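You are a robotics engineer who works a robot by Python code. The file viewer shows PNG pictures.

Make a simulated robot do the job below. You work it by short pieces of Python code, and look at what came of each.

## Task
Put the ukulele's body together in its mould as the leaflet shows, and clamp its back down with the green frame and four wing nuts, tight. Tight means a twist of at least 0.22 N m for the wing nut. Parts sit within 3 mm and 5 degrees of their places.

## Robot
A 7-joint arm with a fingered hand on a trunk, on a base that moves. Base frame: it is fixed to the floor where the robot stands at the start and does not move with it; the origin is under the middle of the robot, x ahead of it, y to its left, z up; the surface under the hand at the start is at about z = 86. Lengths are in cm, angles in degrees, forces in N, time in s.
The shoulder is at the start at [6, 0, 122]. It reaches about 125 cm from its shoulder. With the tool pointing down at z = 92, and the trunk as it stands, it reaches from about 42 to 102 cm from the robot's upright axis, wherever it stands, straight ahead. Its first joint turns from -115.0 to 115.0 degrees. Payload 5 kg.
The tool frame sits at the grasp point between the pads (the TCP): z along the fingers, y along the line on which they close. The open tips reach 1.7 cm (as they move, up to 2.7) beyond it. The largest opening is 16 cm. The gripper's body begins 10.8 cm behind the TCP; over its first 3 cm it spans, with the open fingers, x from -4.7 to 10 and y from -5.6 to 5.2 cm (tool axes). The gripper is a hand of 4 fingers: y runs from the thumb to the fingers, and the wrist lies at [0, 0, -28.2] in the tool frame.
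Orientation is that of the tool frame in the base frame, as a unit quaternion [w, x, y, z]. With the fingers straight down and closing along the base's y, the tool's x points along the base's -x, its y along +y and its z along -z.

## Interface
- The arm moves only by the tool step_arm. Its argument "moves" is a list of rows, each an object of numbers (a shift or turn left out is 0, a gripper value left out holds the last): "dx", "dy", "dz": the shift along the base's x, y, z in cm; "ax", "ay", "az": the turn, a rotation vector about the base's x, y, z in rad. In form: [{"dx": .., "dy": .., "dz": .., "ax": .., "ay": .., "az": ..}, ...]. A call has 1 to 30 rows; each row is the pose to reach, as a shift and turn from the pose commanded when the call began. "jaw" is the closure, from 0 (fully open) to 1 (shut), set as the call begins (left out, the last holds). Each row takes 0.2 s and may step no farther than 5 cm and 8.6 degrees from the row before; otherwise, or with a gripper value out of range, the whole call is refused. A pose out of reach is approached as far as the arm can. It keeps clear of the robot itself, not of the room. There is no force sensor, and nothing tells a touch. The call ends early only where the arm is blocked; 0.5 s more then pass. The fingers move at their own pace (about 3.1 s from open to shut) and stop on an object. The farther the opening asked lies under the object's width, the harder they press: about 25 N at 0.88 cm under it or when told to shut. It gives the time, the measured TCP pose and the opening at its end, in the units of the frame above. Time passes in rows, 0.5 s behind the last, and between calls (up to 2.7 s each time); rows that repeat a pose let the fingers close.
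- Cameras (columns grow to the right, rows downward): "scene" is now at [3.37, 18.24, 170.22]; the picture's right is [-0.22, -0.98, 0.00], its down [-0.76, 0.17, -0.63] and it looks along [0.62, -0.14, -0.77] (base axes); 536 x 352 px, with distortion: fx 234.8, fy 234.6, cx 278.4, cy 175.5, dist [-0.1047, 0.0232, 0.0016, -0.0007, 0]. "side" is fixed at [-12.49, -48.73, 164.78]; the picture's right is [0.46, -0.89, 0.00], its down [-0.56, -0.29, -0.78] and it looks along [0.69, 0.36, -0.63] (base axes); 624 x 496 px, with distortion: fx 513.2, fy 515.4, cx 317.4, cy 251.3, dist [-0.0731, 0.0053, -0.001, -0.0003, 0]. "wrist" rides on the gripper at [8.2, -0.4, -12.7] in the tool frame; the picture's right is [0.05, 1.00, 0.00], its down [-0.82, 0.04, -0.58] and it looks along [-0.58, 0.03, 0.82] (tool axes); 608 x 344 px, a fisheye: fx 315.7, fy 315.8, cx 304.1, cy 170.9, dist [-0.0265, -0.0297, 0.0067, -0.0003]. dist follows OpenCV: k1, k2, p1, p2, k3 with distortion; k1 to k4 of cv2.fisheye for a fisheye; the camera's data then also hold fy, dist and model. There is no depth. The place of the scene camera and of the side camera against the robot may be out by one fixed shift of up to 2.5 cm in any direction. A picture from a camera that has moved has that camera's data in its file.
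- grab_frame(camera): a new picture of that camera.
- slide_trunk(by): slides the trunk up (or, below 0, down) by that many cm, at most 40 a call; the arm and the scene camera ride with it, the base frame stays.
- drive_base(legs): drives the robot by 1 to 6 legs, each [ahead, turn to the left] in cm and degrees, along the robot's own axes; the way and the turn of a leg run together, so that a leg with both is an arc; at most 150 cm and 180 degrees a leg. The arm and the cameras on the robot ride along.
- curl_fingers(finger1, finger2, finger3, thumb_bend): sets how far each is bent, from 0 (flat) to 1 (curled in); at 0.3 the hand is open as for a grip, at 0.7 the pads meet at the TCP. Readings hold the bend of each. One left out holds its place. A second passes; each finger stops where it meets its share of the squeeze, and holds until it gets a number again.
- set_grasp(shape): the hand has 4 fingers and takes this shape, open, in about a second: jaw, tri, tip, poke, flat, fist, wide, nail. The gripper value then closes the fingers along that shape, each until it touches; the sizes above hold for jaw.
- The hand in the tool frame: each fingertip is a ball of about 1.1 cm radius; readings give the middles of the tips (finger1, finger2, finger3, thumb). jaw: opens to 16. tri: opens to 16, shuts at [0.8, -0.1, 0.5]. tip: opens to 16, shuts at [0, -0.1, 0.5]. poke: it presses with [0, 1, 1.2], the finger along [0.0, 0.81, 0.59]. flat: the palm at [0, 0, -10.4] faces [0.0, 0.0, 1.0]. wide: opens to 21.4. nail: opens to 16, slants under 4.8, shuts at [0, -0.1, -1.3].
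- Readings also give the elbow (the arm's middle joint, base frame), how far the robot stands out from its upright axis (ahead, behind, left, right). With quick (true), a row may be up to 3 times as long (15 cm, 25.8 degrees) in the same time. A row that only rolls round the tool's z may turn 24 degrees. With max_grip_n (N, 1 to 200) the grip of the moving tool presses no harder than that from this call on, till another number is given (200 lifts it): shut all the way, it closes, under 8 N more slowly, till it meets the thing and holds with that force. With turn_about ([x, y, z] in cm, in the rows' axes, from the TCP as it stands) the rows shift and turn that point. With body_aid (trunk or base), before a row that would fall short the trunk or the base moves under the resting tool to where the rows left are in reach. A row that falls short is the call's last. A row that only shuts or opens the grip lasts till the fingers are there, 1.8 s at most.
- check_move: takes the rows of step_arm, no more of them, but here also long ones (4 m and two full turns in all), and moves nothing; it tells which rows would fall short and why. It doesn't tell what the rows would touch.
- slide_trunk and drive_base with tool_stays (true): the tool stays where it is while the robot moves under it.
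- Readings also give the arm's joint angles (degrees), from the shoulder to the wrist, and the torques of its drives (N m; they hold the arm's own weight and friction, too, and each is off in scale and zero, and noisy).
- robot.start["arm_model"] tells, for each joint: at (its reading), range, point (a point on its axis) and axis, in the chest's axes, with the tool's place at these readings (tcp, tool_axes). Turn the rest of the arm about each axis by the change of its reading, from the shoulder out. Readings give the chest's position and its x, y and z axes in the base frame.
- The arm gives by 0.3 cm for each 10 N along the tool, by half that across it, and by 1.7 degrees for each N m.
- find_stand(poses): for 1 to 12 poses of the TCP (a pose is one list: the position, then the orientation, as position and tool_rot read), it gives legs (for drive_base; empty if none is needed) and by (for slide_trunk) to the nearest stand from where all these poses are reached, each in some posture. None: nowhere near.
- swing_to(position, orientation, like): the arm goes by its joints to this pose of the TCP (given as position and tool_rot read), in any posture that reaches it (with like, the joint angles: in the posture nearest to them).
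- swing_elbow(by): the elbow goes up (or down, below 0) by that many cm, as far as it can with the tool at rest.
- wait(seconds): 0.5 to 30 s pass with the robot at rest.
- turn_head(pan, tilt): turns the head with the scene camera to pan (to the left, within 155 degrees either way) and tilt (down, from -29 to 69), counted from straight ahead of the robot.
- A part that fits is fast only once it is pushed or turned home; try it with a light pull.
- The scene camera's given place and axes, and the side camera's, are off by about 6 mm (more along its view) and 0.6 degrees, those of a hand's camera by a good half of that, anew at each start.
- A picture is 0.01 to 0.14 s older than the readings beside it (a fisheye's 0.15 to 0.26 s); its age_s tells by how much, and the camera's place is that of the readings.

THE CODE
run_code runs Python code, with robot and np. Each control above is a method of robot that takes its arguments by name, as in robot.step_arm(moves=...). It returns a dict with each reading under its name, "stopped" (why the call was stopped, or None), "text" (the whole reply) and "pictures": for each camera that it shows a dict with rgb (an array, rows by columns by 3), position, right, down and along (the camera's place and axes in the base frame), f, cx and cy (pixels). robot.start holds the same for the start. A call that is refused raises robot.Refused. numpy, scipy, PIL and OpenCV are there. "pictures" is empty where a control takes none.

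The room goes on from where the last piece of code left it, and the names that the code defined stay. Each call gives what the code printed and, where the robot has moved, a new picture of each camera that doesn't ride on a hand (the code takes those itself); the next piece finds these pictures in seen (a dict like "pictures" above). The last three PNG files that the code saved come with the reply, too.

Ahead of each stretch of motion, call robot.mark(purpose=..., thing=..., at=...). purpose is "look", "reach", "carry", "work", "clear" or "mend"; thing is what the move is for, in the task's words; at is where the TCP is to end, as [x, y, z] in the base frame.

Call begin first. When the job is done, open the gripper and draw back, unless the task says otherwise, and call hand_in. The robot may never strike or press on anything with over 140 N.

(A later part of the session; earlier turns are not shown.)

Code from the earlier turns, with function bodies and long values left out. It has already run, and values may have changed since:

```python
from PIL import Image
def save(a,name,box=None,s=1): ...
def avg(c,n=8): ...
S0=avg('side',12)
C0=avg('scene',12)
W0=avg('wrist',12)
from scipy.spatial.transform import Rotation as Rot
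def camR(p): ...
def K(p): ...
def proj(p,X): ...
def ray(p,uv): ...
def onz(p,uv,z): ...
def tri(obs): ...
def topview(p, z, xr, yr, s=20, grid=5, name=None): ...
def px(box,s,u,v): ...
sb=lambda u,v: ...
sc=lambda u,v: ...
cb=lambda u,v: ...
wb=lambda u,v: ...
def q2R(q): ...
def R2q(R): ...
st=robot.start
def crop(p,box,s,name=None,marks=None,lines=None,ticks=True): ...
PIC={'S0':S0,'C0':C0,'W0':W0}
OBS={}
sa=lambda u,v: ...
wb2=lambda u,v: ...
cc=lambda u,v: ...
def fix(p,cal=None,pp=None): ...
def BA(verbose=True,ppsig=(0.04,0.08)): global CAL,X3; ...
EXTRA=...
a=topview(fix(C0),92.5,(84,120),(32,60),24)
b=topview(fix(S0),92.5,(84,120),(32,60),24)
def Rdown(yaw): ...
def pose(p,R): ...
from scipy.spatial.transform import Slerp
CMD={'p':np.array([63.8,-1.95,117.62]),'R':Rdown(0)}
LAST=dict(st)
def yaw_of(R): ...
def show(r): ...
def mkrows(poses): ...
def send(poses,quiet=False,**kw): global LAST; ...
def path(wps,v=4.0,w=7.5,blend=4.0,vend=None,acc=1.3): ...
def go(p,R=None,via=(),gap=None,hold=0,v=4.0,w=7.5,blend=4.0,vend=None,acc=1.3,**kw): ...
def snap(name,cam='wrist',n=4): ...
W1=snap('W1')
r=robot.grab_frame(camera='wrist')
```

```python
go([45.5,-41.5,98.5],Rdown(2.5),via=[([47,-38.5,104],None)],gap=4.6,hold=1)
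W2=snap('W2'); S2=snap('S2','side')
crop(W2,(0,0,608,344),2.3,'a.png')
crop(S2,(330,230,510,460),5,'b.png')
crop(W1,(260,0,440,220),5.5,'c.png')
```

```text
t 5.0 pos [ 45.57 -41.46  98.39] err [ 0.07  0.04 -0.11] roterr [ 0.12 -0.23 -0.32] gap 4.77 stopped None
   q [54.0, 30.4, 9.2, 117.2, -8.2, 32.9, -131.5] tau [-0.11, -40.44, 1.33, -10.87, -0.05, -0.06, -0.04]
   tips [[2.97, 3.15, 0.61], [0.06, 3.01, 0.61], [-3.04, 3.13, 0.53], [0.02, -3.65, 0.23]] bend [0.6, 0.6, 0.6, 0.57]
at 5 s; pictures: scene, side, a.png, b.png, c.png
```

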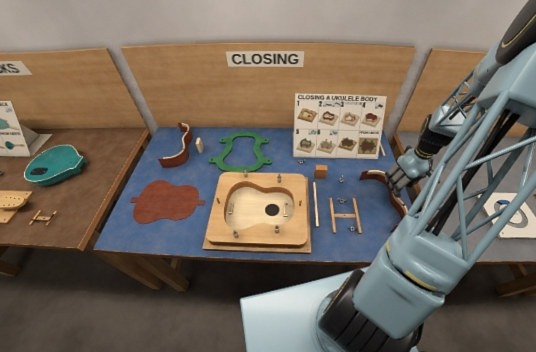

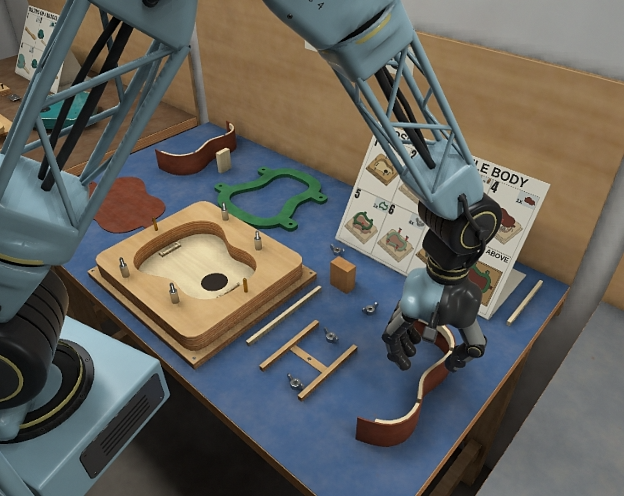

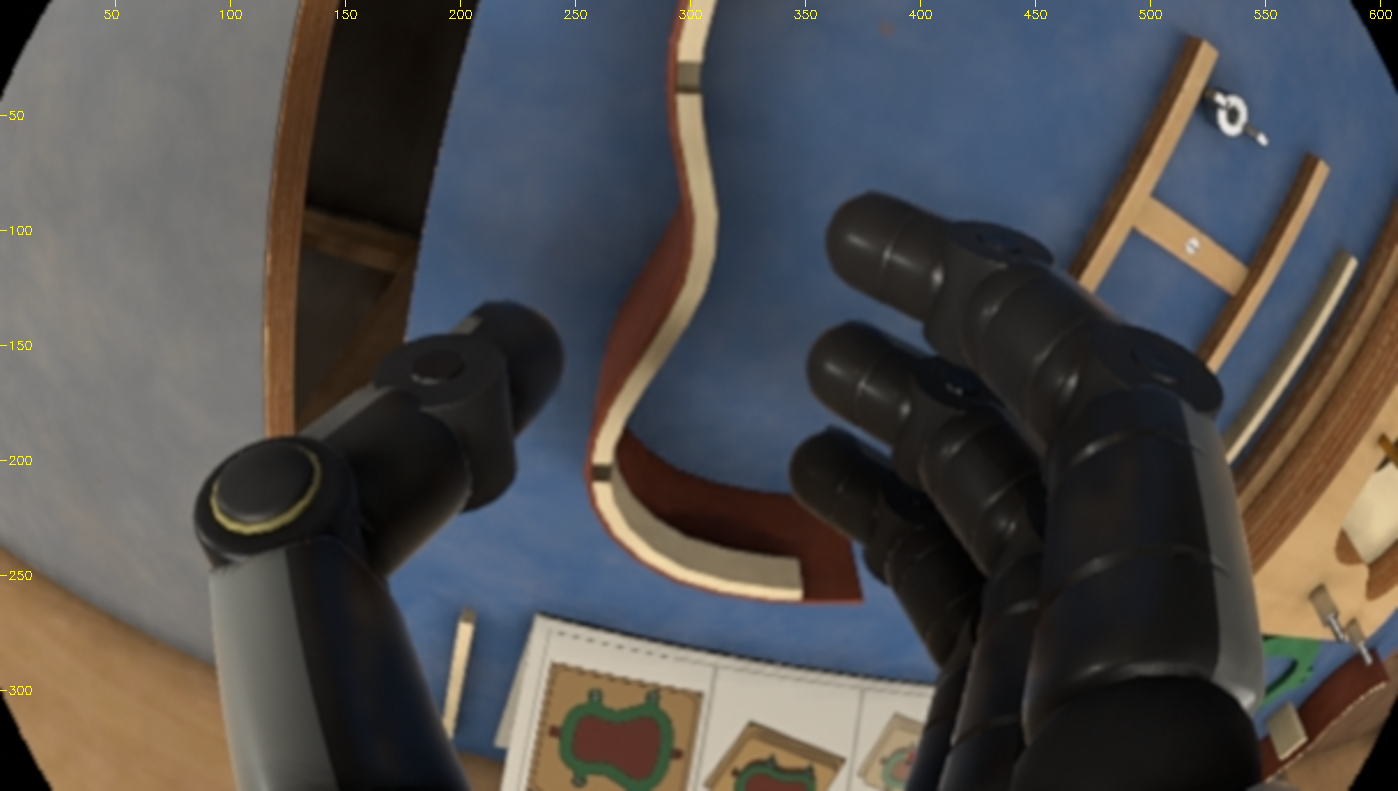

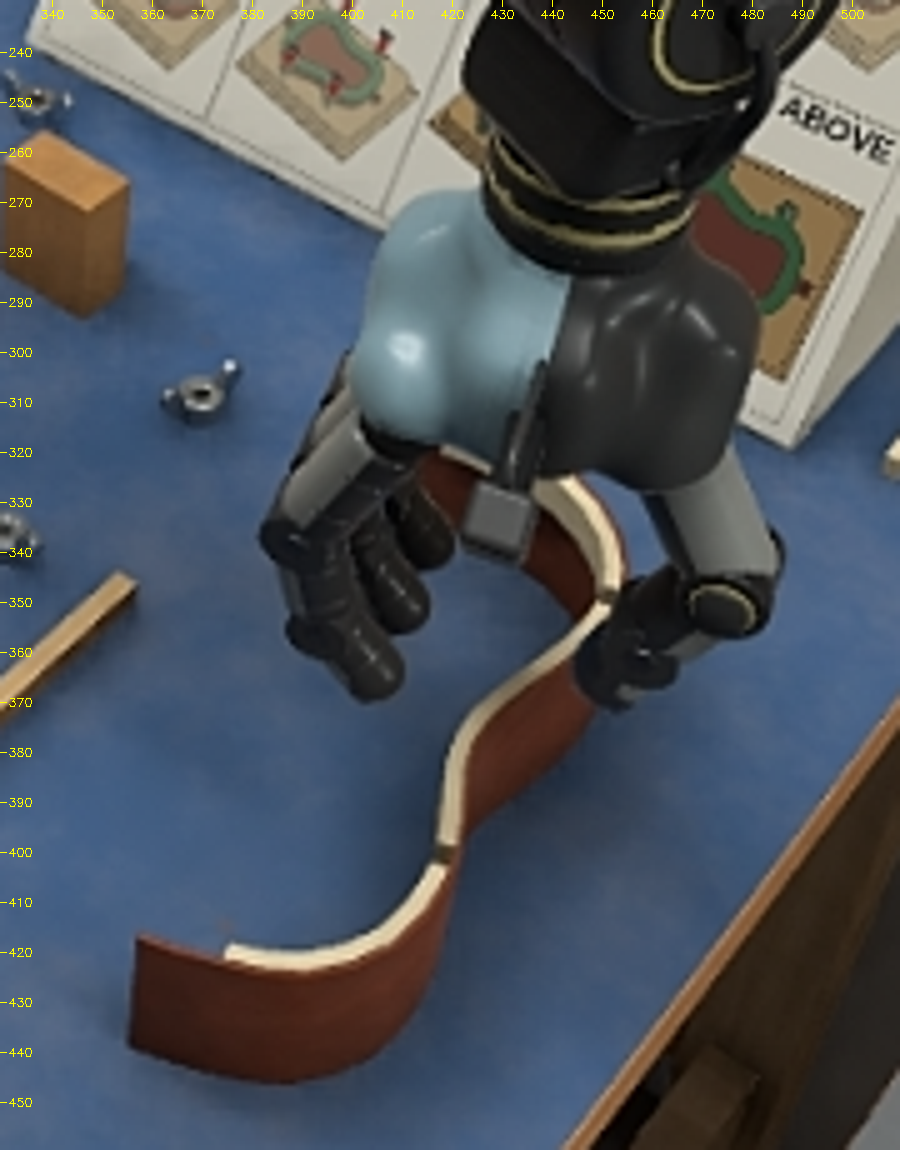

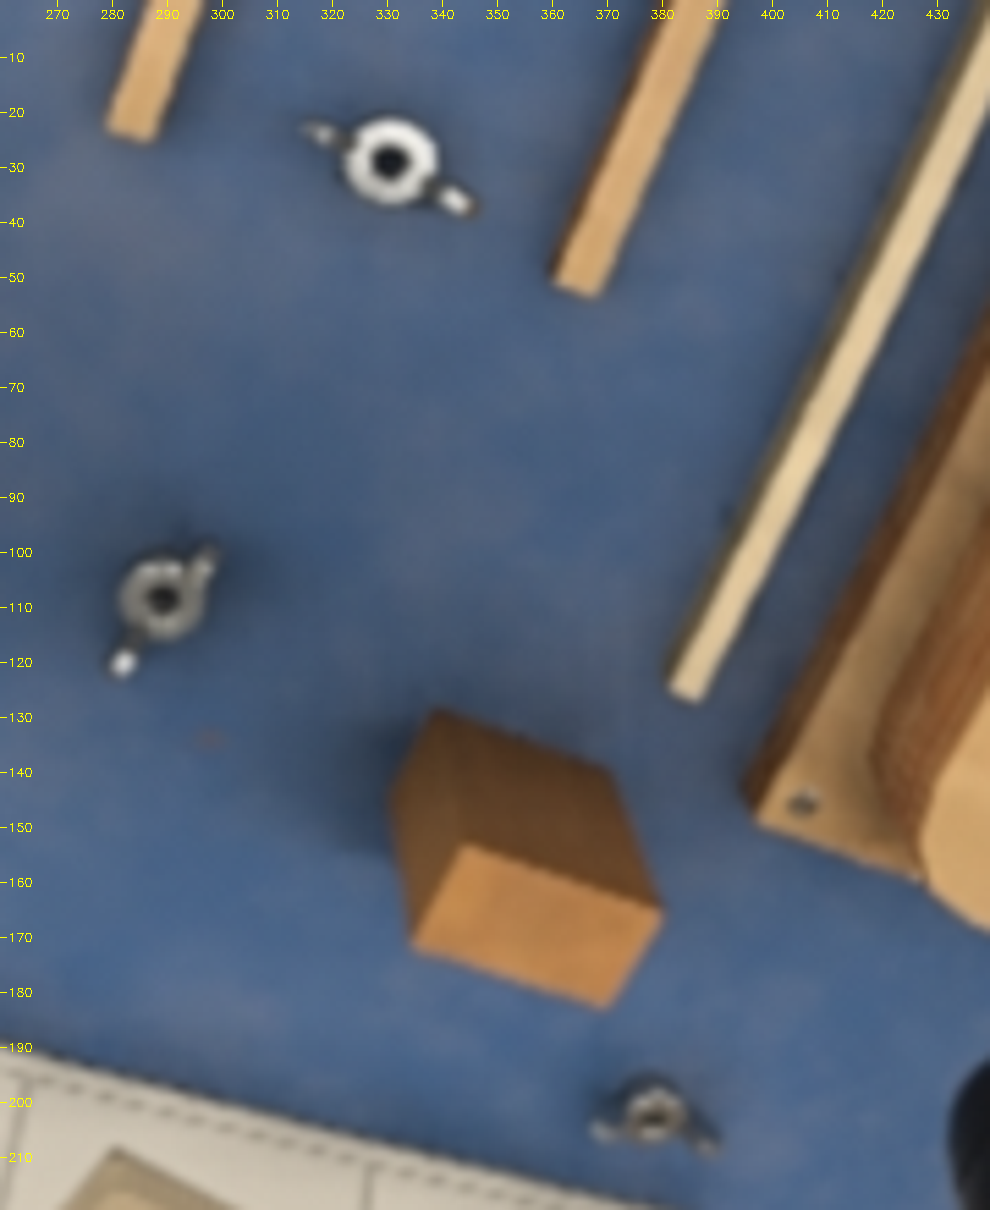

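```python
def ballring(p,C,r=1.1,n=40):
    d=C-p['position']; D=np.linalg.norm(d); d/=D; a=np.cross(d,[.3,.5,.8]); a/=np.linalg.norm(a); b=np.cross(d,a)
    t=np.linspace(0,2*np.pi,n); rr=r*np.sqrt(1-(r/D)**2)
    return C-d*r*r/D+rr*(np.outer(np.cos(t),a)+np.outer(np.sin(t),b))
def tipsw(p): return p['tcp']+p['tips']@p['R'].T
f=fix(W2)
crop(f,(190,0,420,280),4.5,'a.png',lines=[(ballring(f,c),(255,0,255)) for c in tipsw(W2)])
crop(fix(W1),(100,0,280,180),6,'b.png',marks=list(X3.values()))
crop(fix(W1),(460,0,608,200),6,'c.png',marks=list(X3.values()))
for w in (W0,W1,W2):
    print(w['R'].T@(w['position']-w['tcp']), (w['R'].T@camR(w)).ravel().round(4).tolist())
```

```text
[  8.3  -0.3 -12.8] [0.0526, -0.8161, -0.5756, 0.9986, 0.0429, 0.0305, -0.0002, -0.5764, 0.8172]
[  8.26  -0.38 -12.63] [0.0516, -0.815, -0.5772, 0.9987, 0.0432, 0.0283, 0.0019, -0.5779, 0.8161]
[  8.23  -0.33 -12.68] [0.0531, -0.8162, -0.5754, 0.9986, 0.0447, 0.0287, 0.0023, -0.5761, 0.8174]
at 5 s; pictures: a.png, b.png, c.png
```

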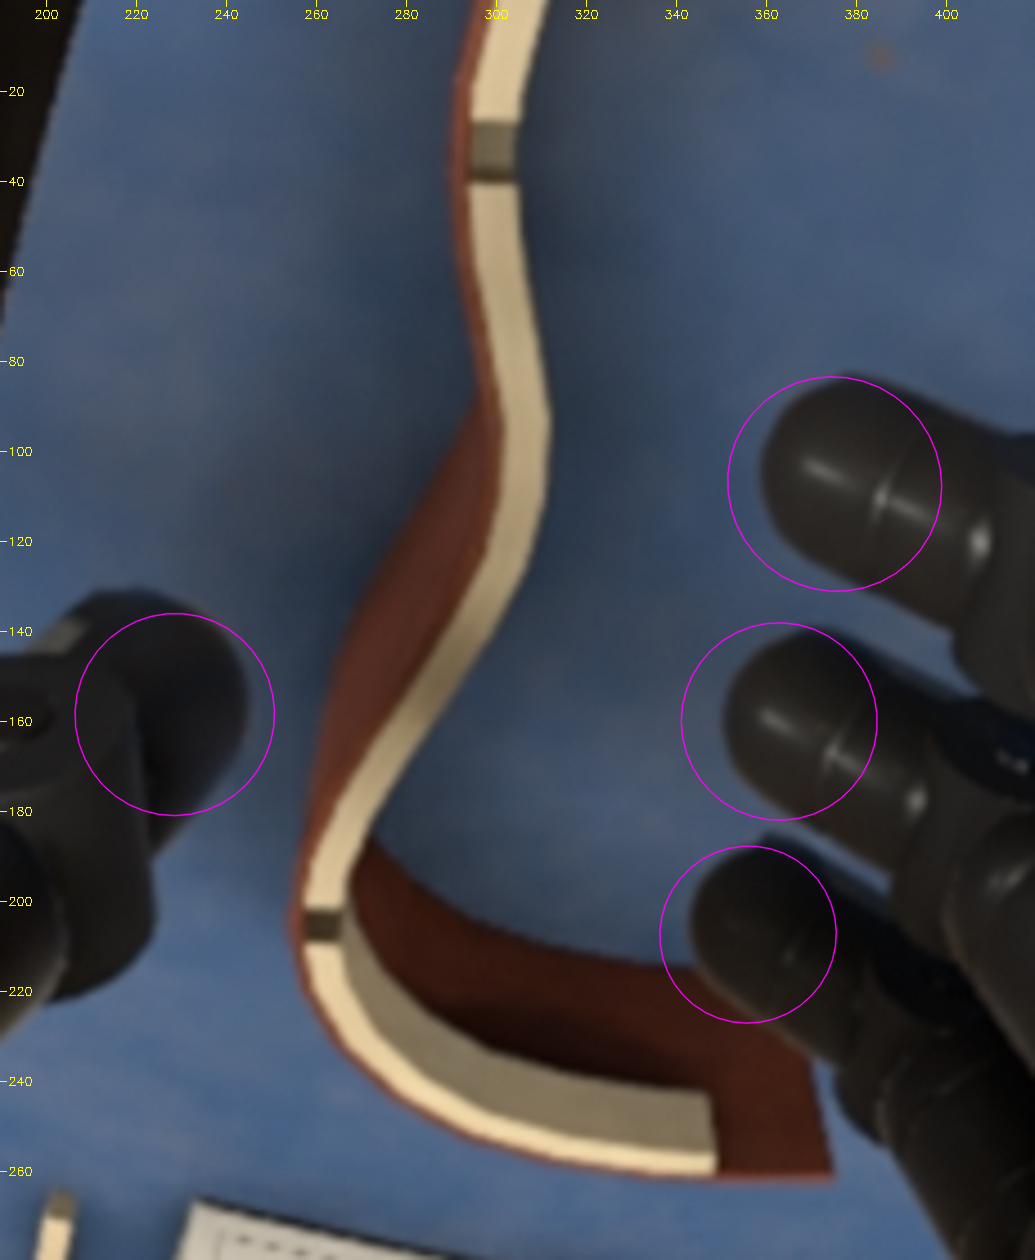

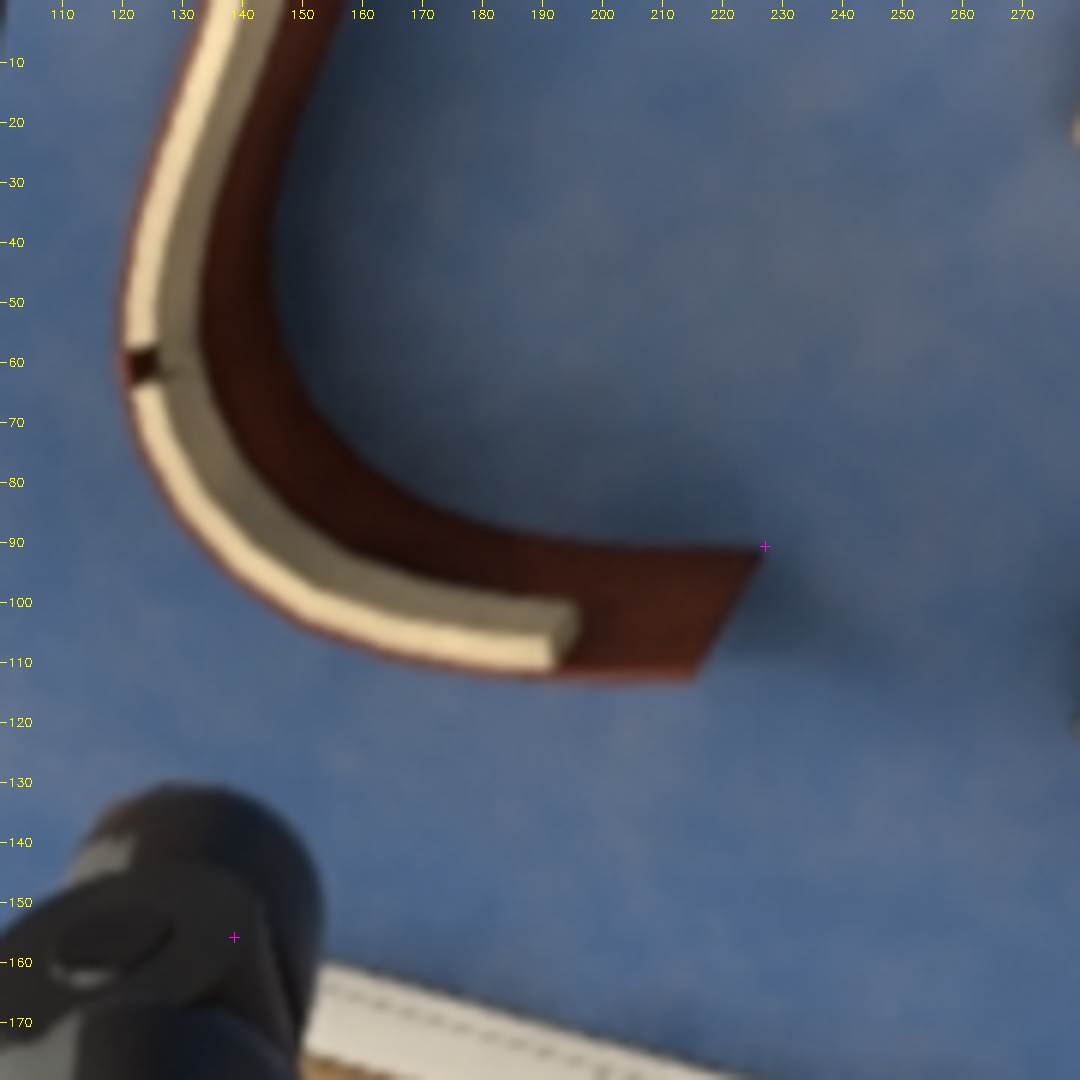

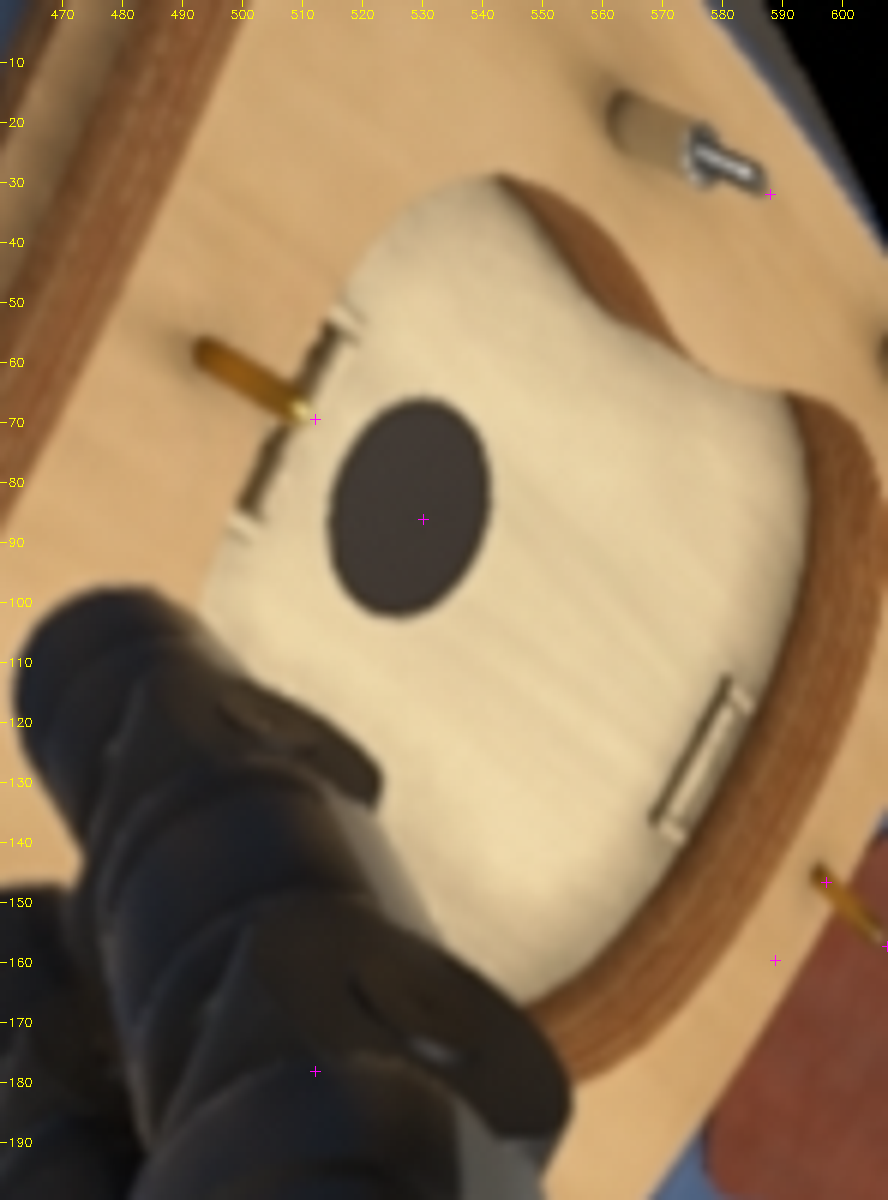

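```python
W2old=W2
W2=snap('W2')
print(W2old['position'],W2['position'],W2['age_s'], camR(W2old)-camR(W2))
print(CMD['R'].T@(W2['position']-CMD['p']), Rdown(1).T@(W1['position']-[54,-24,111]))
for w,R in ((W0,Rdown(0)),(W1,Rdown(1)),(W2,Rdown(2.5))): print((R.T@camR(w)).ravel().round(4).tolist())
print(robot.grab_frame(camera='wrist')['taken'])
f=fix(W2)
crop(f,(190,0,420,280),4.5,'a.png',lines=[(ballring(f,c),(255,0,255)) for c in tipsw(W2)])
crop(f,(470,0,608,200),6,'b.png',marks=list(X3.values()))
crop(S0,(395,295,515,415),10,'c.png')
```

```text
[ 37.31 -42.13 111.04] [ 37.31 -42.13 111.04] 0.242 [[0. 0. 0.]
 [0. 0. 0.]
 [0. 0. 0.]]
[  8.21  -0.27 -12.54] [  8.42  -0.5  -12.61]
[0.0526, -0.8149, -0.5772, 0.9986, 0.0417, 0.0321, -0.0021, -0.5781, 0.816]
[0.0542, -0.8149, -0.5771, 0.9985, 0.0453, 0.0297, 0.0019, -0.5779, 0.8161]
[0.0475, -0.8141, -0.5788, 0.9989, 0.039, 0.027, 0.0006, -0.5794, 0.815]
at 5 s; pictures: a.png, b.png, c.png
```

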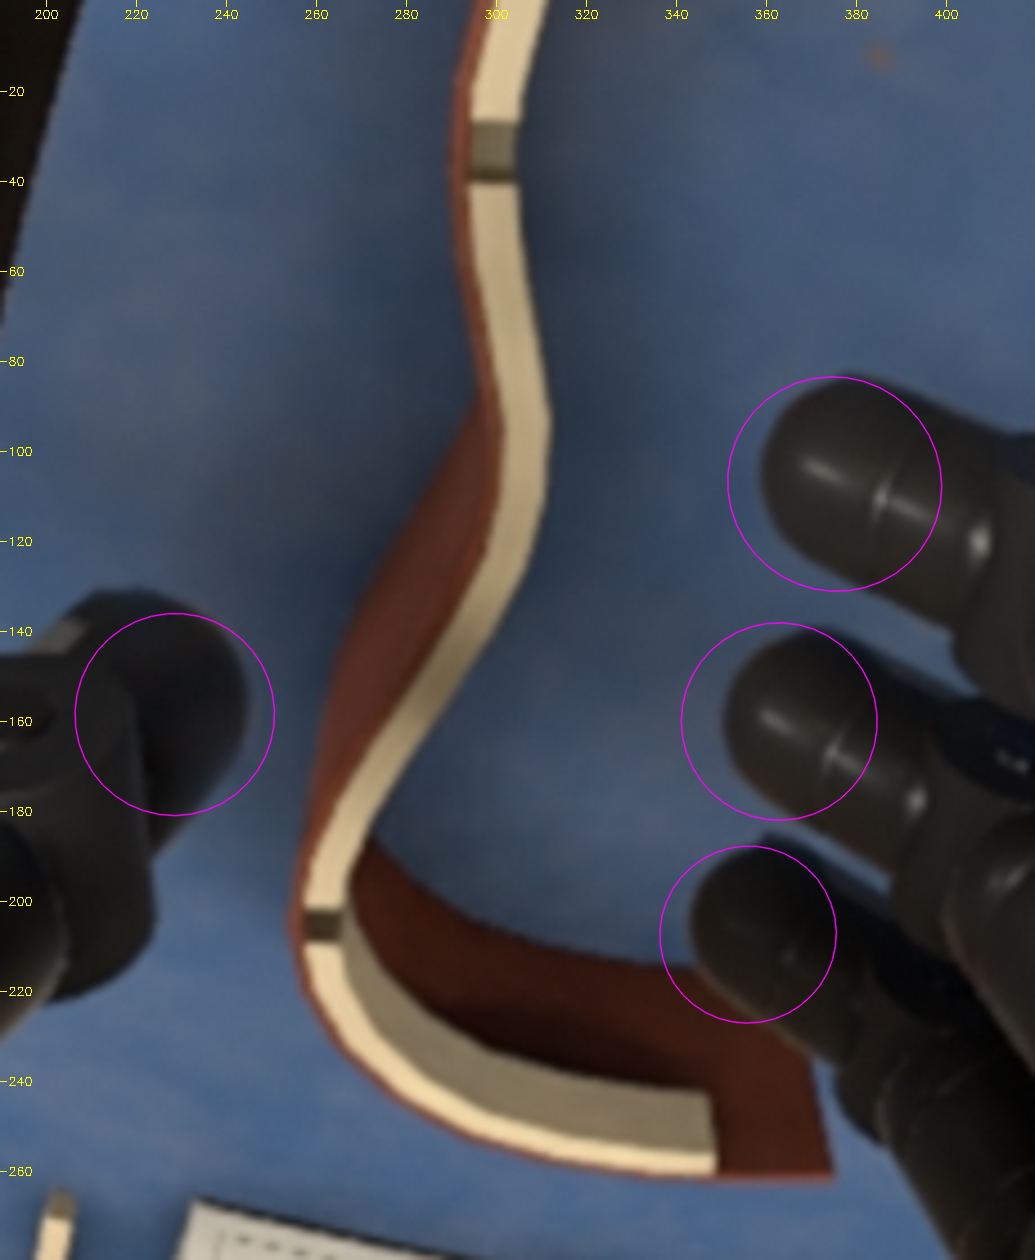

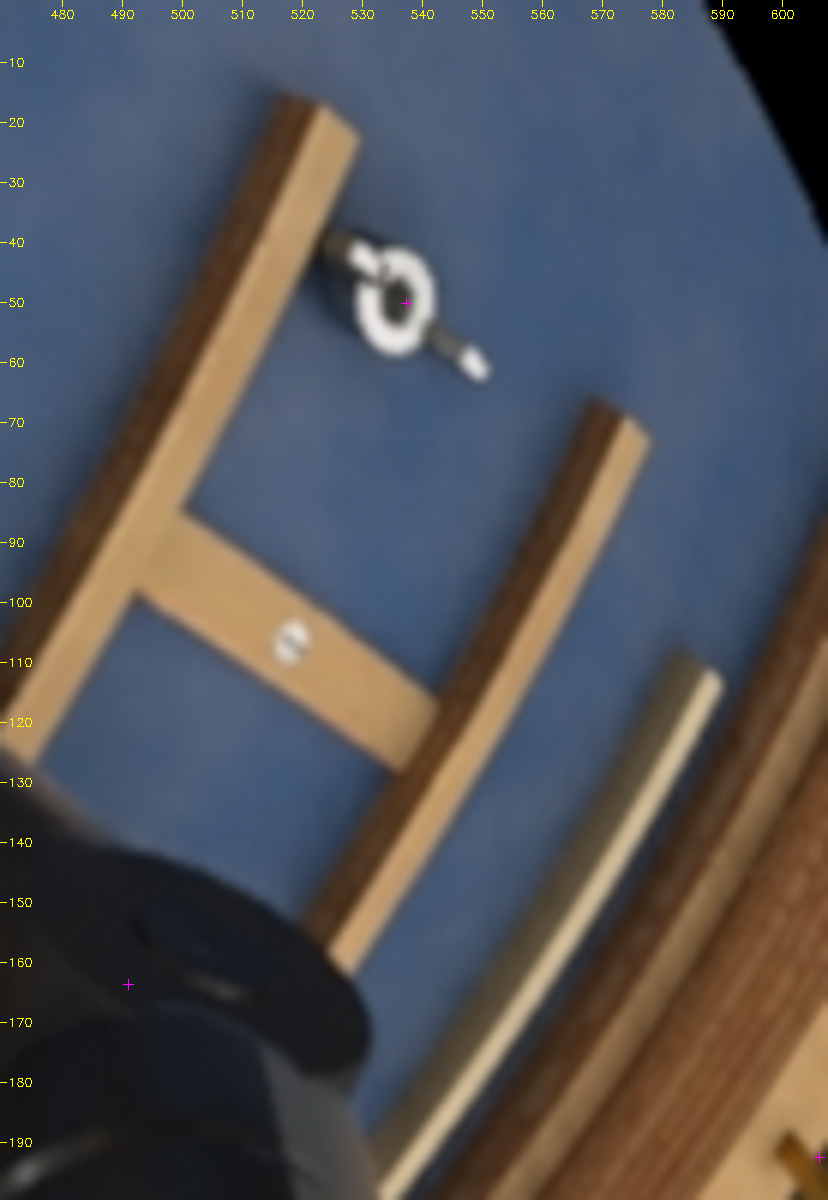

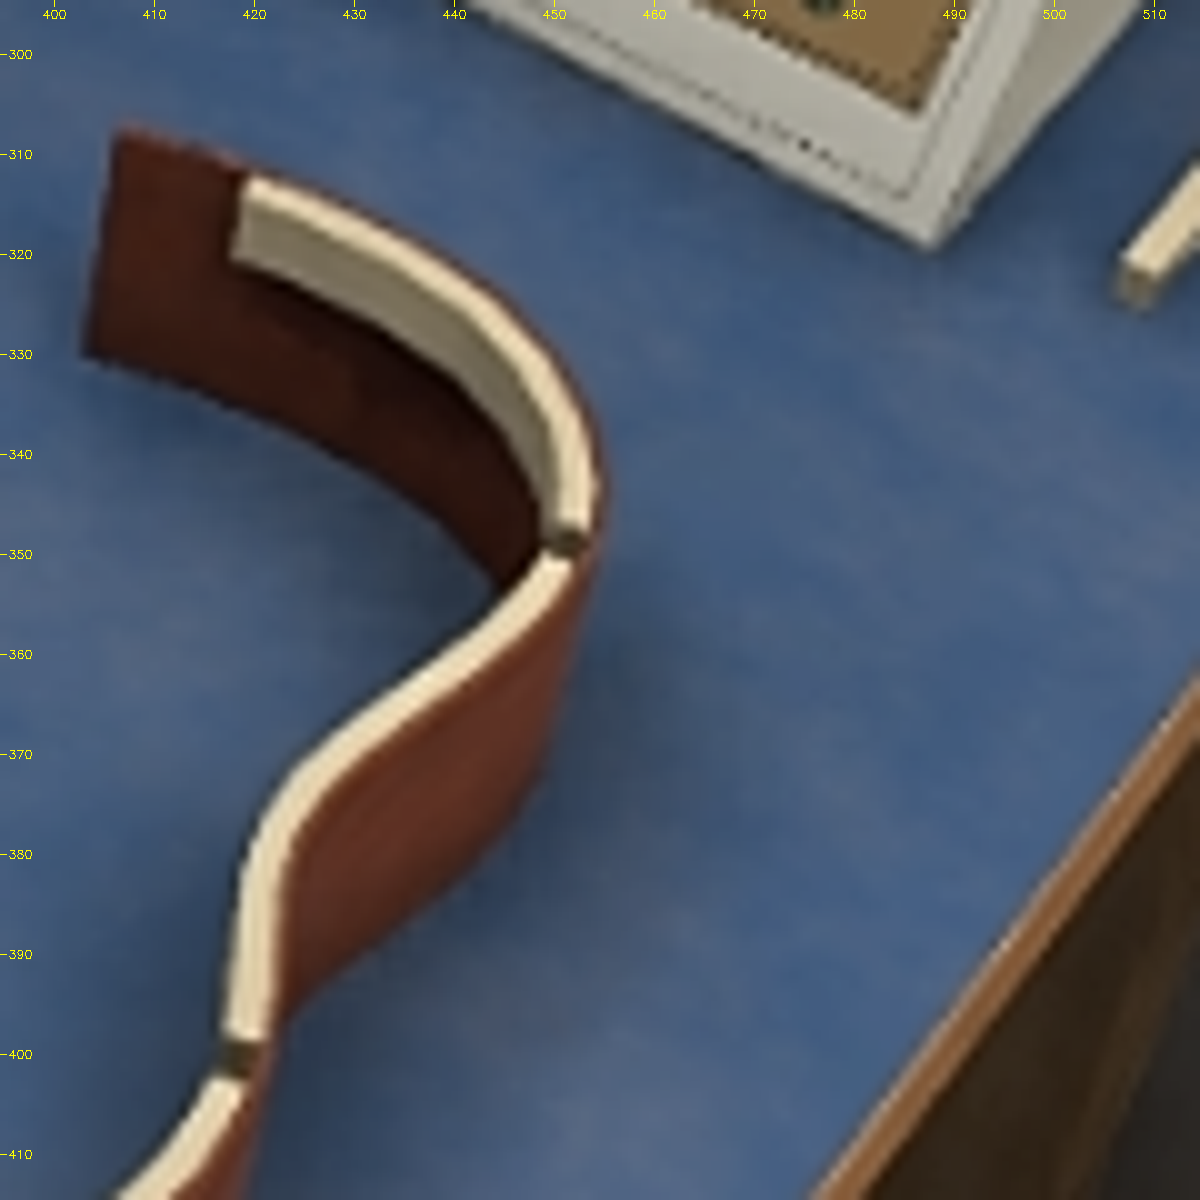

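```python
def add(pic,box,s,**kw):
    for n,(u,v) in kw.items(): OBS.setdefault(n,{})[pic]=px(box,s,u,v)
add('W1',(260,0),5.5,nut2=(390,161),nut1=(163,598),nut0=(654,1116),screwFR=(802,804),nb_t1=(464,845),nb_t2=(664,913),nb_t3=(608,1009),nb_t4=(409,947),nb_b1=(436,706),nb_b2=(609,768),spot1=(209,740),lbrace_far=(684,697),Hr_far=(130,137),Hl_far=(575,291))
add('W1',(100,0),6,sideR_corner=(764,549),sideR_top=(694,684),sideR_lin=(553,636),sideR_notchT=(143,368))
add('W1',(460,0),6,pinR=(303,412),pinR_base=(205,350),hole=(410,508),stud_near_R=(760,183),pinL_base=(819,873))
add('W2',(190,0),4.5,sideR_top=(835,1180),sideR_lin=(716,1153),sideR_notchT=(323,925),sideR_notchN=(492,152),spot2=(881,58))
add('W2',(470,0),6,nut3=(397,301),Hscrew=(291,642),lbrace_near=(716,677),Hr_near=(340,121),Hl_near=(639,428))
add('S0',(395,295),10,sideR_corner=(83,356),sideR_top=(117,123),sideR_lin=(243,192),sideR_notchT=(563,540),sideR_notchN=(236,1057))
add('S0',(230,230),4,Hscrew=(317,514),spot2=(581,741),nb_t1=(466,168),nb_t2=(401,128),nb_t3=(434,107),nb_t4=(504,146),nb_b1=(466,255),nb_b2=(402,216),lbrace_near=(68,445),lbrace_far=(361,225),Hr_far=(503,461),Hl_far=(349,364),Hr_near=(278,665),Hl_near=(124,546))
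add('S0',(55,125),4.5,pinR_base=(858,748))
add('W0',(0,0),2,nb_t1=(357,109),nb_t2=(419,123),nb_t3=(407,164),nb_t4=(339,147),nb_b1=(380,86),nb_b2=(438,100),lbrace_far=(452,67))
EXTRA[2]=lambda D:(np.array([D[k][2] for k in['sideR_corner','spot2','nb_b1','nb_b2','sideL_bot']])-D['spot2'][2])/.05
EXTRA+= [lambda D:(D['pinR']-D['pinR_base'])[:2]/.05, lambda D:np.array([D['pinR'][2]-D['pinL'][2],D['pinR_base'][2]-D['pinL_base'][2]])/.05]
BA(ppsig=(0.05,0.08))
```

```text
CAL [ 0.75 -1.35 -0.16] [-0.13  0.3   0.15  0.05  0.2   0.01] [ 0.12 -0.4  -0.05 -0.17 -0.08  0.36] [-0.07 -0.24 -0.01 -0.12  0.28  0.01] sd [0.14 0.14 0.22 0.18 0.16 0.11]
stud_far_L [69.66 16.7  96.51] [0.23 0.17 0.18] {'S0': (-0.3, -0.4), 'C0': (-0.4, -1.1), 'W0': (-0.3, -0.3)}
stud_far_R [63.55  3.41 96.51] [0.21 0.15 0.18] {'S0': (-0.0, 0.2), 'C0': (-0.0, -0.2), 'W0': (0.0, 0.0)}
stud_near_L [42.76 23.98 96.51] [0.23 0.21 0.18] {'S0': (0.1, -0.3), 'C0': (0.1, 0.4)}
stud_near_R [41.4   9.19 96.51] [0.21 0.17 0.18] {'S0': (-0.2, 0.2), 'C0': (-0.0, -0.2), 'W1': (-0.2, 0.1)}
pinL [58.45 29.03 95.35] [0.22 0.19 0.19] {'S0': (-0.3, -0.3), 'C0': (-0.1, -0.1), 'W0': (-0.1, -0.1)}
pinR [50.24 -1.96 95.36] [0.2  0.15 0.19] {'S0': (-0.1, 0.2), 'C0': (0.1, -0.6), 'W1': (-0.1, -0.2)}
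frameholeNR [80.58  4.7  87.29] [0.27 0.18 0.27] {'S0': (0.0, 0.1), 'C0': (0.0, 0.1), 'W0': (0.0, 0.1)}
frameholeFR [95.34  3.45 87.29] [0.35 0.2  0.27] {'S0': (-0.0, -0.2), 'W0': (-0.1, -0.1)}
frameholeFL [100.7   25.49  87.29] [0.39 0.27 0.27] {'S0': (-0.3, 0.4), 'C0': (0.1, 0.3), 'W0': (-0.1, 0.4)}
frameholeNL [87.61 31.7  87.29] [0.37 0.3  0.27] {'S0': (-0.0, 0.0), 'C0': (0.0, -0.1)}
hole [53.12  8.67 87.69] [0.23 0.2  0.25] {'S0': (0.1, 0.1), 'C0': (0.1, 0.4), 'W1': (0.1, 0.2)}
screwFR [65.48 -9.14 87.89] [0.23 0.16 0.22] {'S0': (0.1, 0.0), 'W0': (0.1, -0.1), 'W1': (-0.0, 0.1)}
nut0 [ 76.37 -10.5   87.23] [0.25 0.16 0.24] {'S0': (0.1, 0.4), 'C0': (0.5, 0.2), 'W0': (0.1, 0.0), 'W1': (0.2, 0.3)}
nut1 [ 61.82 -25.16  87.  ] [0.23 0.16 0.24] {'S0': (-0.2, 0.2), 'C0': (0.2, 0.1), 'W0': (0.1, -0.3), 'W1': (-0.2, 0.4)}
nut2 [ 51.22 -21.02  86.93] [0.22 0.15 0.26] {'S0': (-0.1, 0.1), 'C0': (0.1, -0.2), 'W1': (-0.0, 0.1)}
nut3 [ 38.19 -20.14  86.95] [0.21 0.17 0.22] {'S0': (0.1, -0.0), 'C0': (-0.2, -0.2), 'W2': (0.0, -0.1)}
backhole_tail [72.33 67.61 86.62] [0.36 0.45 0.35] {'S0': (0.1, -0.1), 'W0': (-0.2, -0.4), 'C0': (-0.4, -0.6)}
backhole_neck [64.24 37.14 86.31] [0.27 0.32 0.37] {'W0': (0.0, 0.0), 'C0': (0.1, 0.1)}
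pinL_base [58.44 29.04 91.83] [0.22 0.19 0.19] {'S0': (0.1, 0.0), 'W0': (-0.1, -0.1), 'C0': (-0.3, 0.1), 'W1': (-0.2, 0.0)}
leaf_BL [81.24 -7.85 86.42] [0.29 0.17 0.31] {'S0': (0.5, -0.4), 'W0': (0.3, -0.2), 'C0': (0.2, 0.4)}
leaf_BR [ 70.56 -48.43  86.47] [0.28 0.2  0.28] {'S0': (0.2, -0.2), 'W0': (0.1, -0.2)}
leaf_TL [ 95.59 -11.47 112.53] [0.34 0.16 0.22] {'S0': (-0.0, 0.2), 'W0': (-0.0, 0.1)}
sideR_corner [ 60.13 -33.3   86.04] [0.23 0.16 0.21] {'S0': (0.3, -0.2), 'C0': (-0.5, 0.5), 'W1': (-0.0, -0.1)}
screwNR [33.64 -0.56 87.68] [0.26 0.21 0.31] {'S0': (-0.1, 0.1), 'C0': (0.0, -0.3)}
sideL_top [89.07 55.94 92.55] [0.59 0.53 0.45] {'S0': (-0.0, 0.0), 'C0': (0.0, -0.0)}
sideL_bot [89.28 56.11 86.03] [0.42 0.4  0.21] {'S0': (0.2, -0.4), 'C0': (0.0, 0.8)}
nb_t1 [ 64.98 -18.1   91.73] [0.23 0.16 0.24] {'W1': (1.3, -0.1), 'S0': (0.5, 1.2), 'W0': (-0.6, 0.5)}
nb_t2 [ 65.96 -13.6   92.36] [0.22 0.15 0.21] {'W1': (0.3, -0.4), 'S0': (-0.1, 0.2), 'W0': (-0.3, 0.6)}
nb_t3 [ 68.61 -14.45  92.51] [0.23 0.15 0.21] {'W1': (-0.2, -0.3), 'S0': (0.4, -0.9), 'W0': (0.3, -0.2)}
nb_t4 [ 67.28 -19.25  92.43] [0.23 0.15 0.21] {'W1': (-0.1, -0.1), 'S0': (0.3, -0.4), 'W0': (0.2, -0.2)}
nb_b1 [ 64.62 -18.36  86.03] [0.23 0.16 0.21] {'W1': (0.1, 0.3), 'S0': (-0.2, 0.2), 'W0': (-0.2, -0.1)}
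nb_b2 [ 65.91 -13.81  86.05] [0.23 0.16 0.21] {'W1': (-0.4, -0.1), 'S0': (-0.1, 0.1), 'W0': (0.4, 0.1)}
lbrace_far [ 63.24 -12.55  87.05] [0.23 0.16 0.22] {'W1': (-0.1, -0.1), 'S0': (-0.1, -0.1), 'W0': (-0.0, 0.1)}
Hr_far [ 51.08 -26.45  87.17] [0.22 0.16 0.27] {'W1': (-0.2, 0.1), 'S0': (-0.3, 0.0)}
Hl_far [ 53.66 -16.74  86.95] [0.23 0.16 0.3 ] {'W1': (0.0, -0.0), 'S0': (0.1, 0.0)}
sideR_top [ 60.26 -33.2   92.56] [0.22 0.15 0.2 ] {'W1': (0.2, -0.2), 'W2': (-0.1, 0.1), 'S0': (0.2, -0.2)}
sideR_lin [ 59.42 -35.97  92.55] [0.23 0.15 0.2 ] {'W1': (-0.3, 0.3), 'W2': (0.1, -0.1), 'S0': (-0.4, 0.3)}
sideR_notchT [ 53.68 -44.03  92.67] [0.23 0.16 0.21] {'W1': (0.3, -0.2), 'W2': (-0.2, 0.1), 'S0': (-0.1, -0.2)}
pinR_base [50.23 -1.98 91.82] [0.21 0.15 0.2 ] {'W1': (0.3, 0.2), 'S0': (0.3, 0.2)}
sideR_notchN [ 40.53 -42.2   92.42] [0.21 0.16 0.28] {'W2': (-0.1, 0.0), 'S0': (-0.2, -0.0)}
spot2 [ 39.03 -35.62  86.04] [0.21 0.16 0.21] {'W2': (-0.1, -0.3), 'S0': (-0.1, -0.9)}
Hscrew [ 44.72 -19.55  86.18] [0.22 0.2  0.27] {'W2': (0.1, 0.1), 'S0': (0.0, 0.2)}
lbrace_near [42.33 -6.87 86.96] [0.22 0.22 0.25] {'W2': (0.1, 0.2), 'S0': (0.0, 0.3)}
Hr_near [ 35.75 -22.3   86.98] [0.21 0.18 0.24] {'W2': (0.0, 0.0), 'S0': (0.0, 0.1)}
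Hl_near [ 38.29 -12.64  87.01] [0.21 0.2  0.24] {'W2': (0.0, 0.0), 'S0': (0.0, 0.0)}
W0 [-0.01 -0.02 -0.03 -0.06  0.01  0.03]
W1 [ 0.    0.08 -0.    0.13 -0.02  0.02]
W2 [-0.   -0.06  0.03 -0.02 -0.01 -0.04]
at 5 s; pictures: none, as the robot has not moved
```

```python
a=topview(fix(W2),92.55,(31,62),(-47,-31),36,grid=1); b=topview(fix(S0),92.55,(31,62),(-47,-31),36,grid=1)
Image.fromarray(np.hstack([a,b])).save('a.png')
```

```text
at 5 s; pictures: a.png
```

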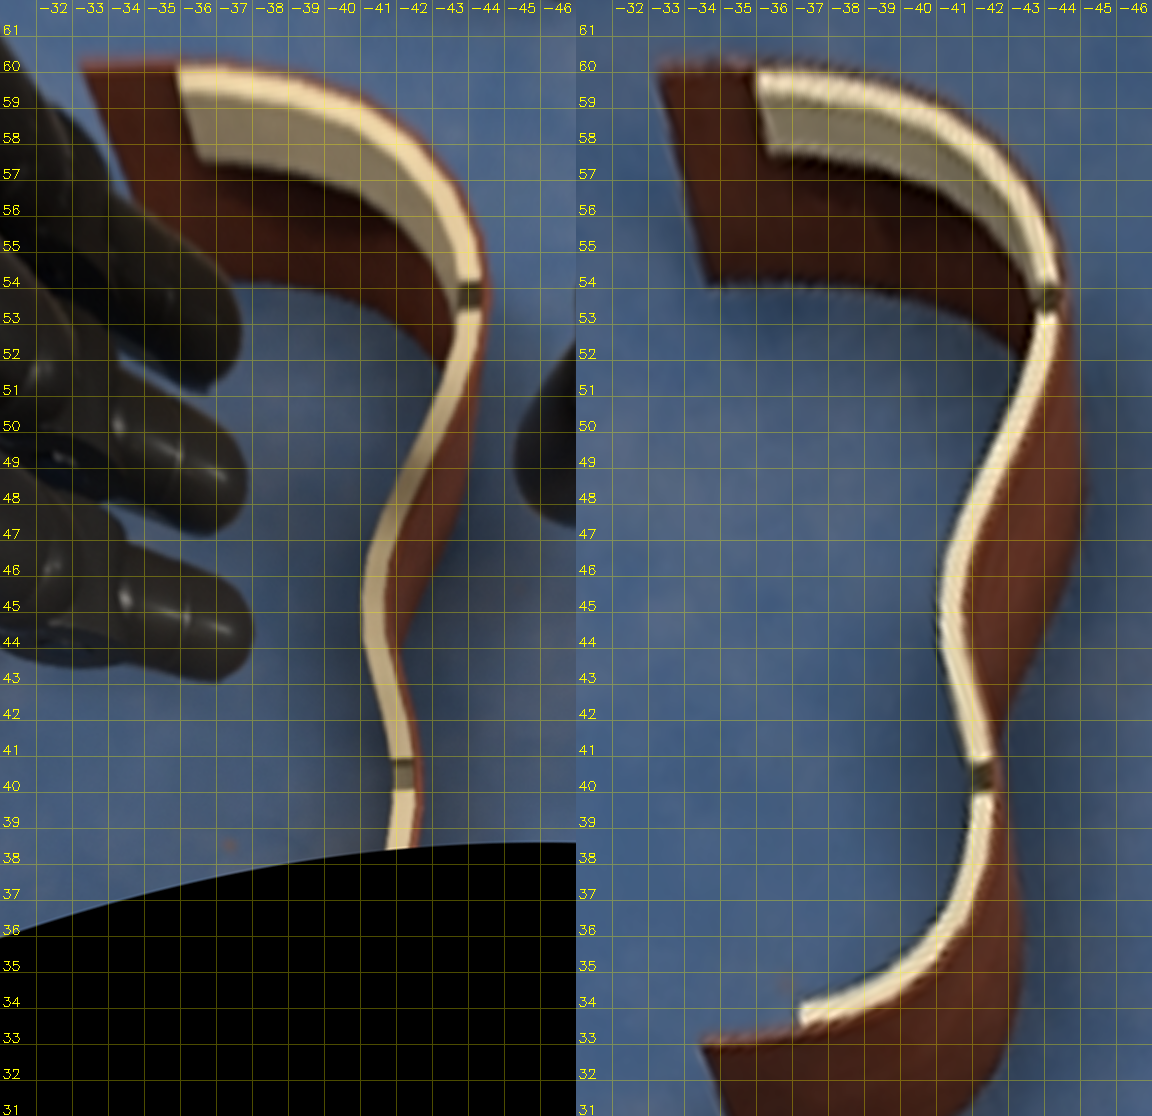

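```python
MOUNT_P=np.array([8.26,-0.34,-12.70])
MOUNT_R=Rot.from_matrix(np.array([w['R'].T@camR(w) for w in (W0,W1,W2)])).mean().as_matrix()
def toolpose(w):
    R=camR(w)@MOUNT_R.T; return w['position']-R@MOUNT_P,R
robot.mark(purpose='reach',thing='right-hand side of the body',at=[45.25,-41.5,92.05])
go([45.25,-41.5,92.05],Rdown(0.3),v=2.5,vend=0.5,gap=3.2)
r=send([(CMD['p'],CMD['R'])]*3,jaw=1.0,max_grip_n=20)
W3=snap('W3'); S3=snap('S3','side')
f=fix(W3)
crop(f,(130,0,470,344),3.4,'a.png',lines=[(ballring(f,c),(255,0,255)) for c in tipsw(W3)])
crop(S3,(330,270,510,460),5,'b.png')
```

```text
t 6.7 pos [ 45.49 -41.98  93.66] err [ 0.24 -0.48  1.61] roterr [-1.95 -0.58  0.27] gap 3.45 stopped None
   q [51.3, 34.8, 6.2, 118.1, -10.4, 26.0, -127.5] tau [-1.28, -11.56, 2.67, 8.34, 0.75, 1.67, 0.01]
   tips [[3.03, 2.67, 0.66], [-0.01, 2.55, 0.6], [-3.0, 2.71, 0.6], [-0.01, -2.61, 0.28]] bend [0.62, 0.62, 0.62, 0.61]
t 9.2 pos [ 45.53 -41.96  93.42] err [ 0.28 -0.46  1.37] roterr [-1.49 -0.58  0.27] gap 1.27 stopped None
   q [51.9, 35.1, 6.7, 117.8, -10.1, 26.3, -128.1] tau [-2.23, -15.75, 5.01, 6.34, 0.99, 1.87, -0.02]
   tips [[3.01, 0.13, 0.28], [-0.02, 0.14, 0.43], [-2.96, 0.3, 0.32], [0.03, -1.9, -0.09]] bend [0.74, 0.73, 0.73, 0.63]
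at 9 s; pictures: scene, side, a.png, b.png
```

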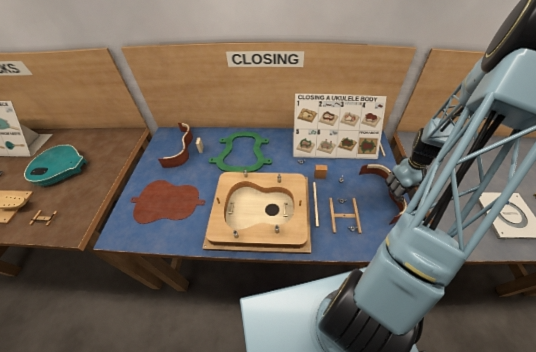

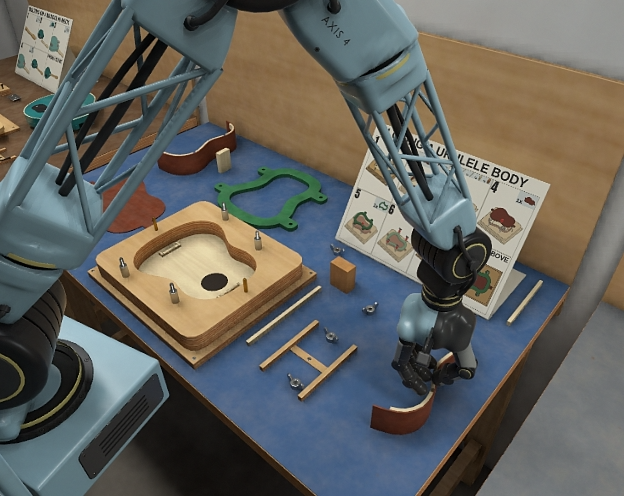

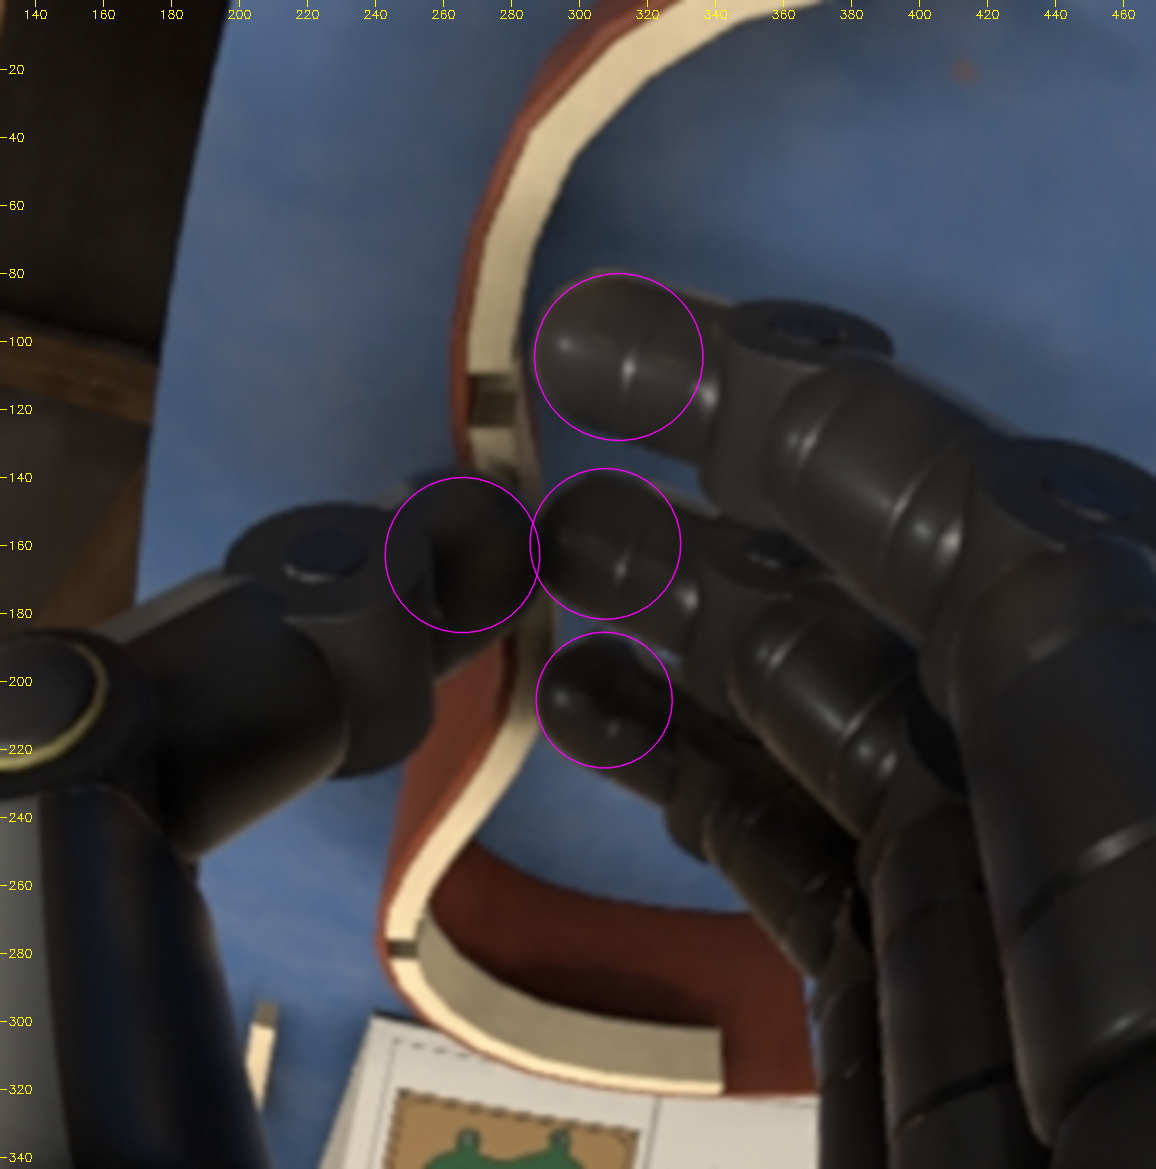

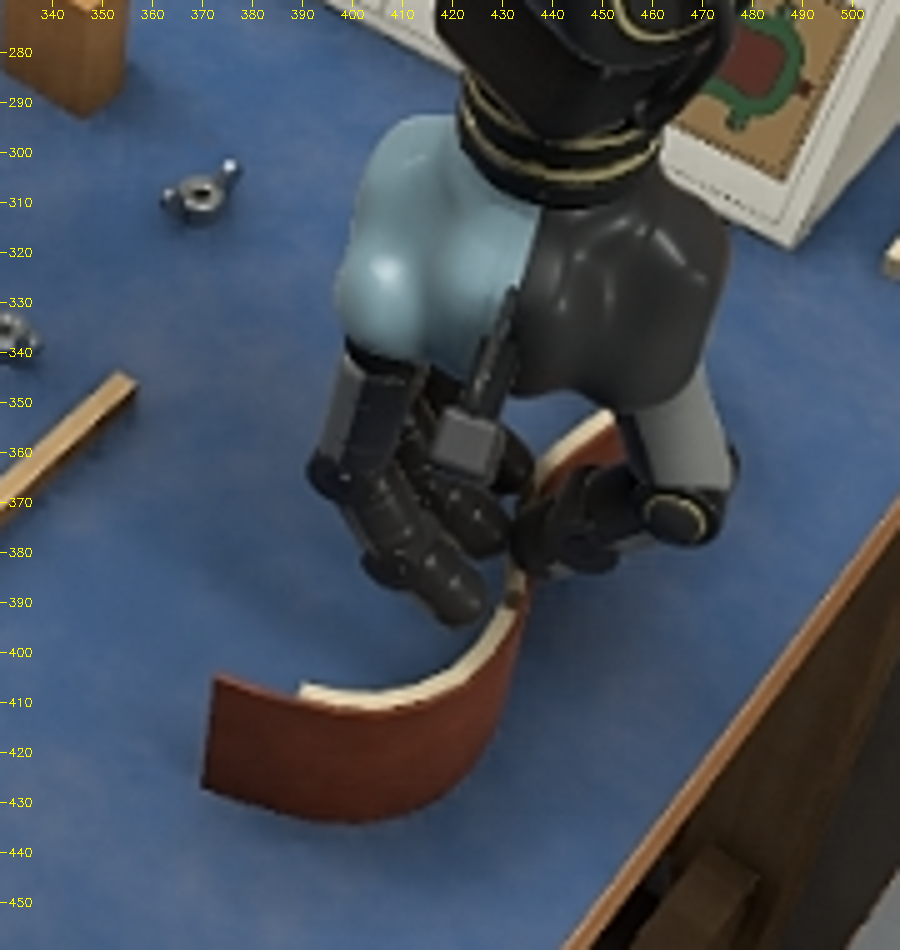

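```python
a=topview(fix(W3),92.55,(33,66),(-50,-32),34,grid=1); b=topview(fix(S3),92.55,(33,66),(-50,-32),34,grid=1)
Image.fromarray(np.hstack([a,b])).save('a.png')
d=np.abs(S3['rgb'].astype(int)-S2['rgb']).astype(np.uint8)
Image.fromarray(np.clip(d*3,0,255).astype(np.uint8)).resize((1248,992)).save('b.png')
```

```text
at 9 s; pictures: a.png, b.png
```

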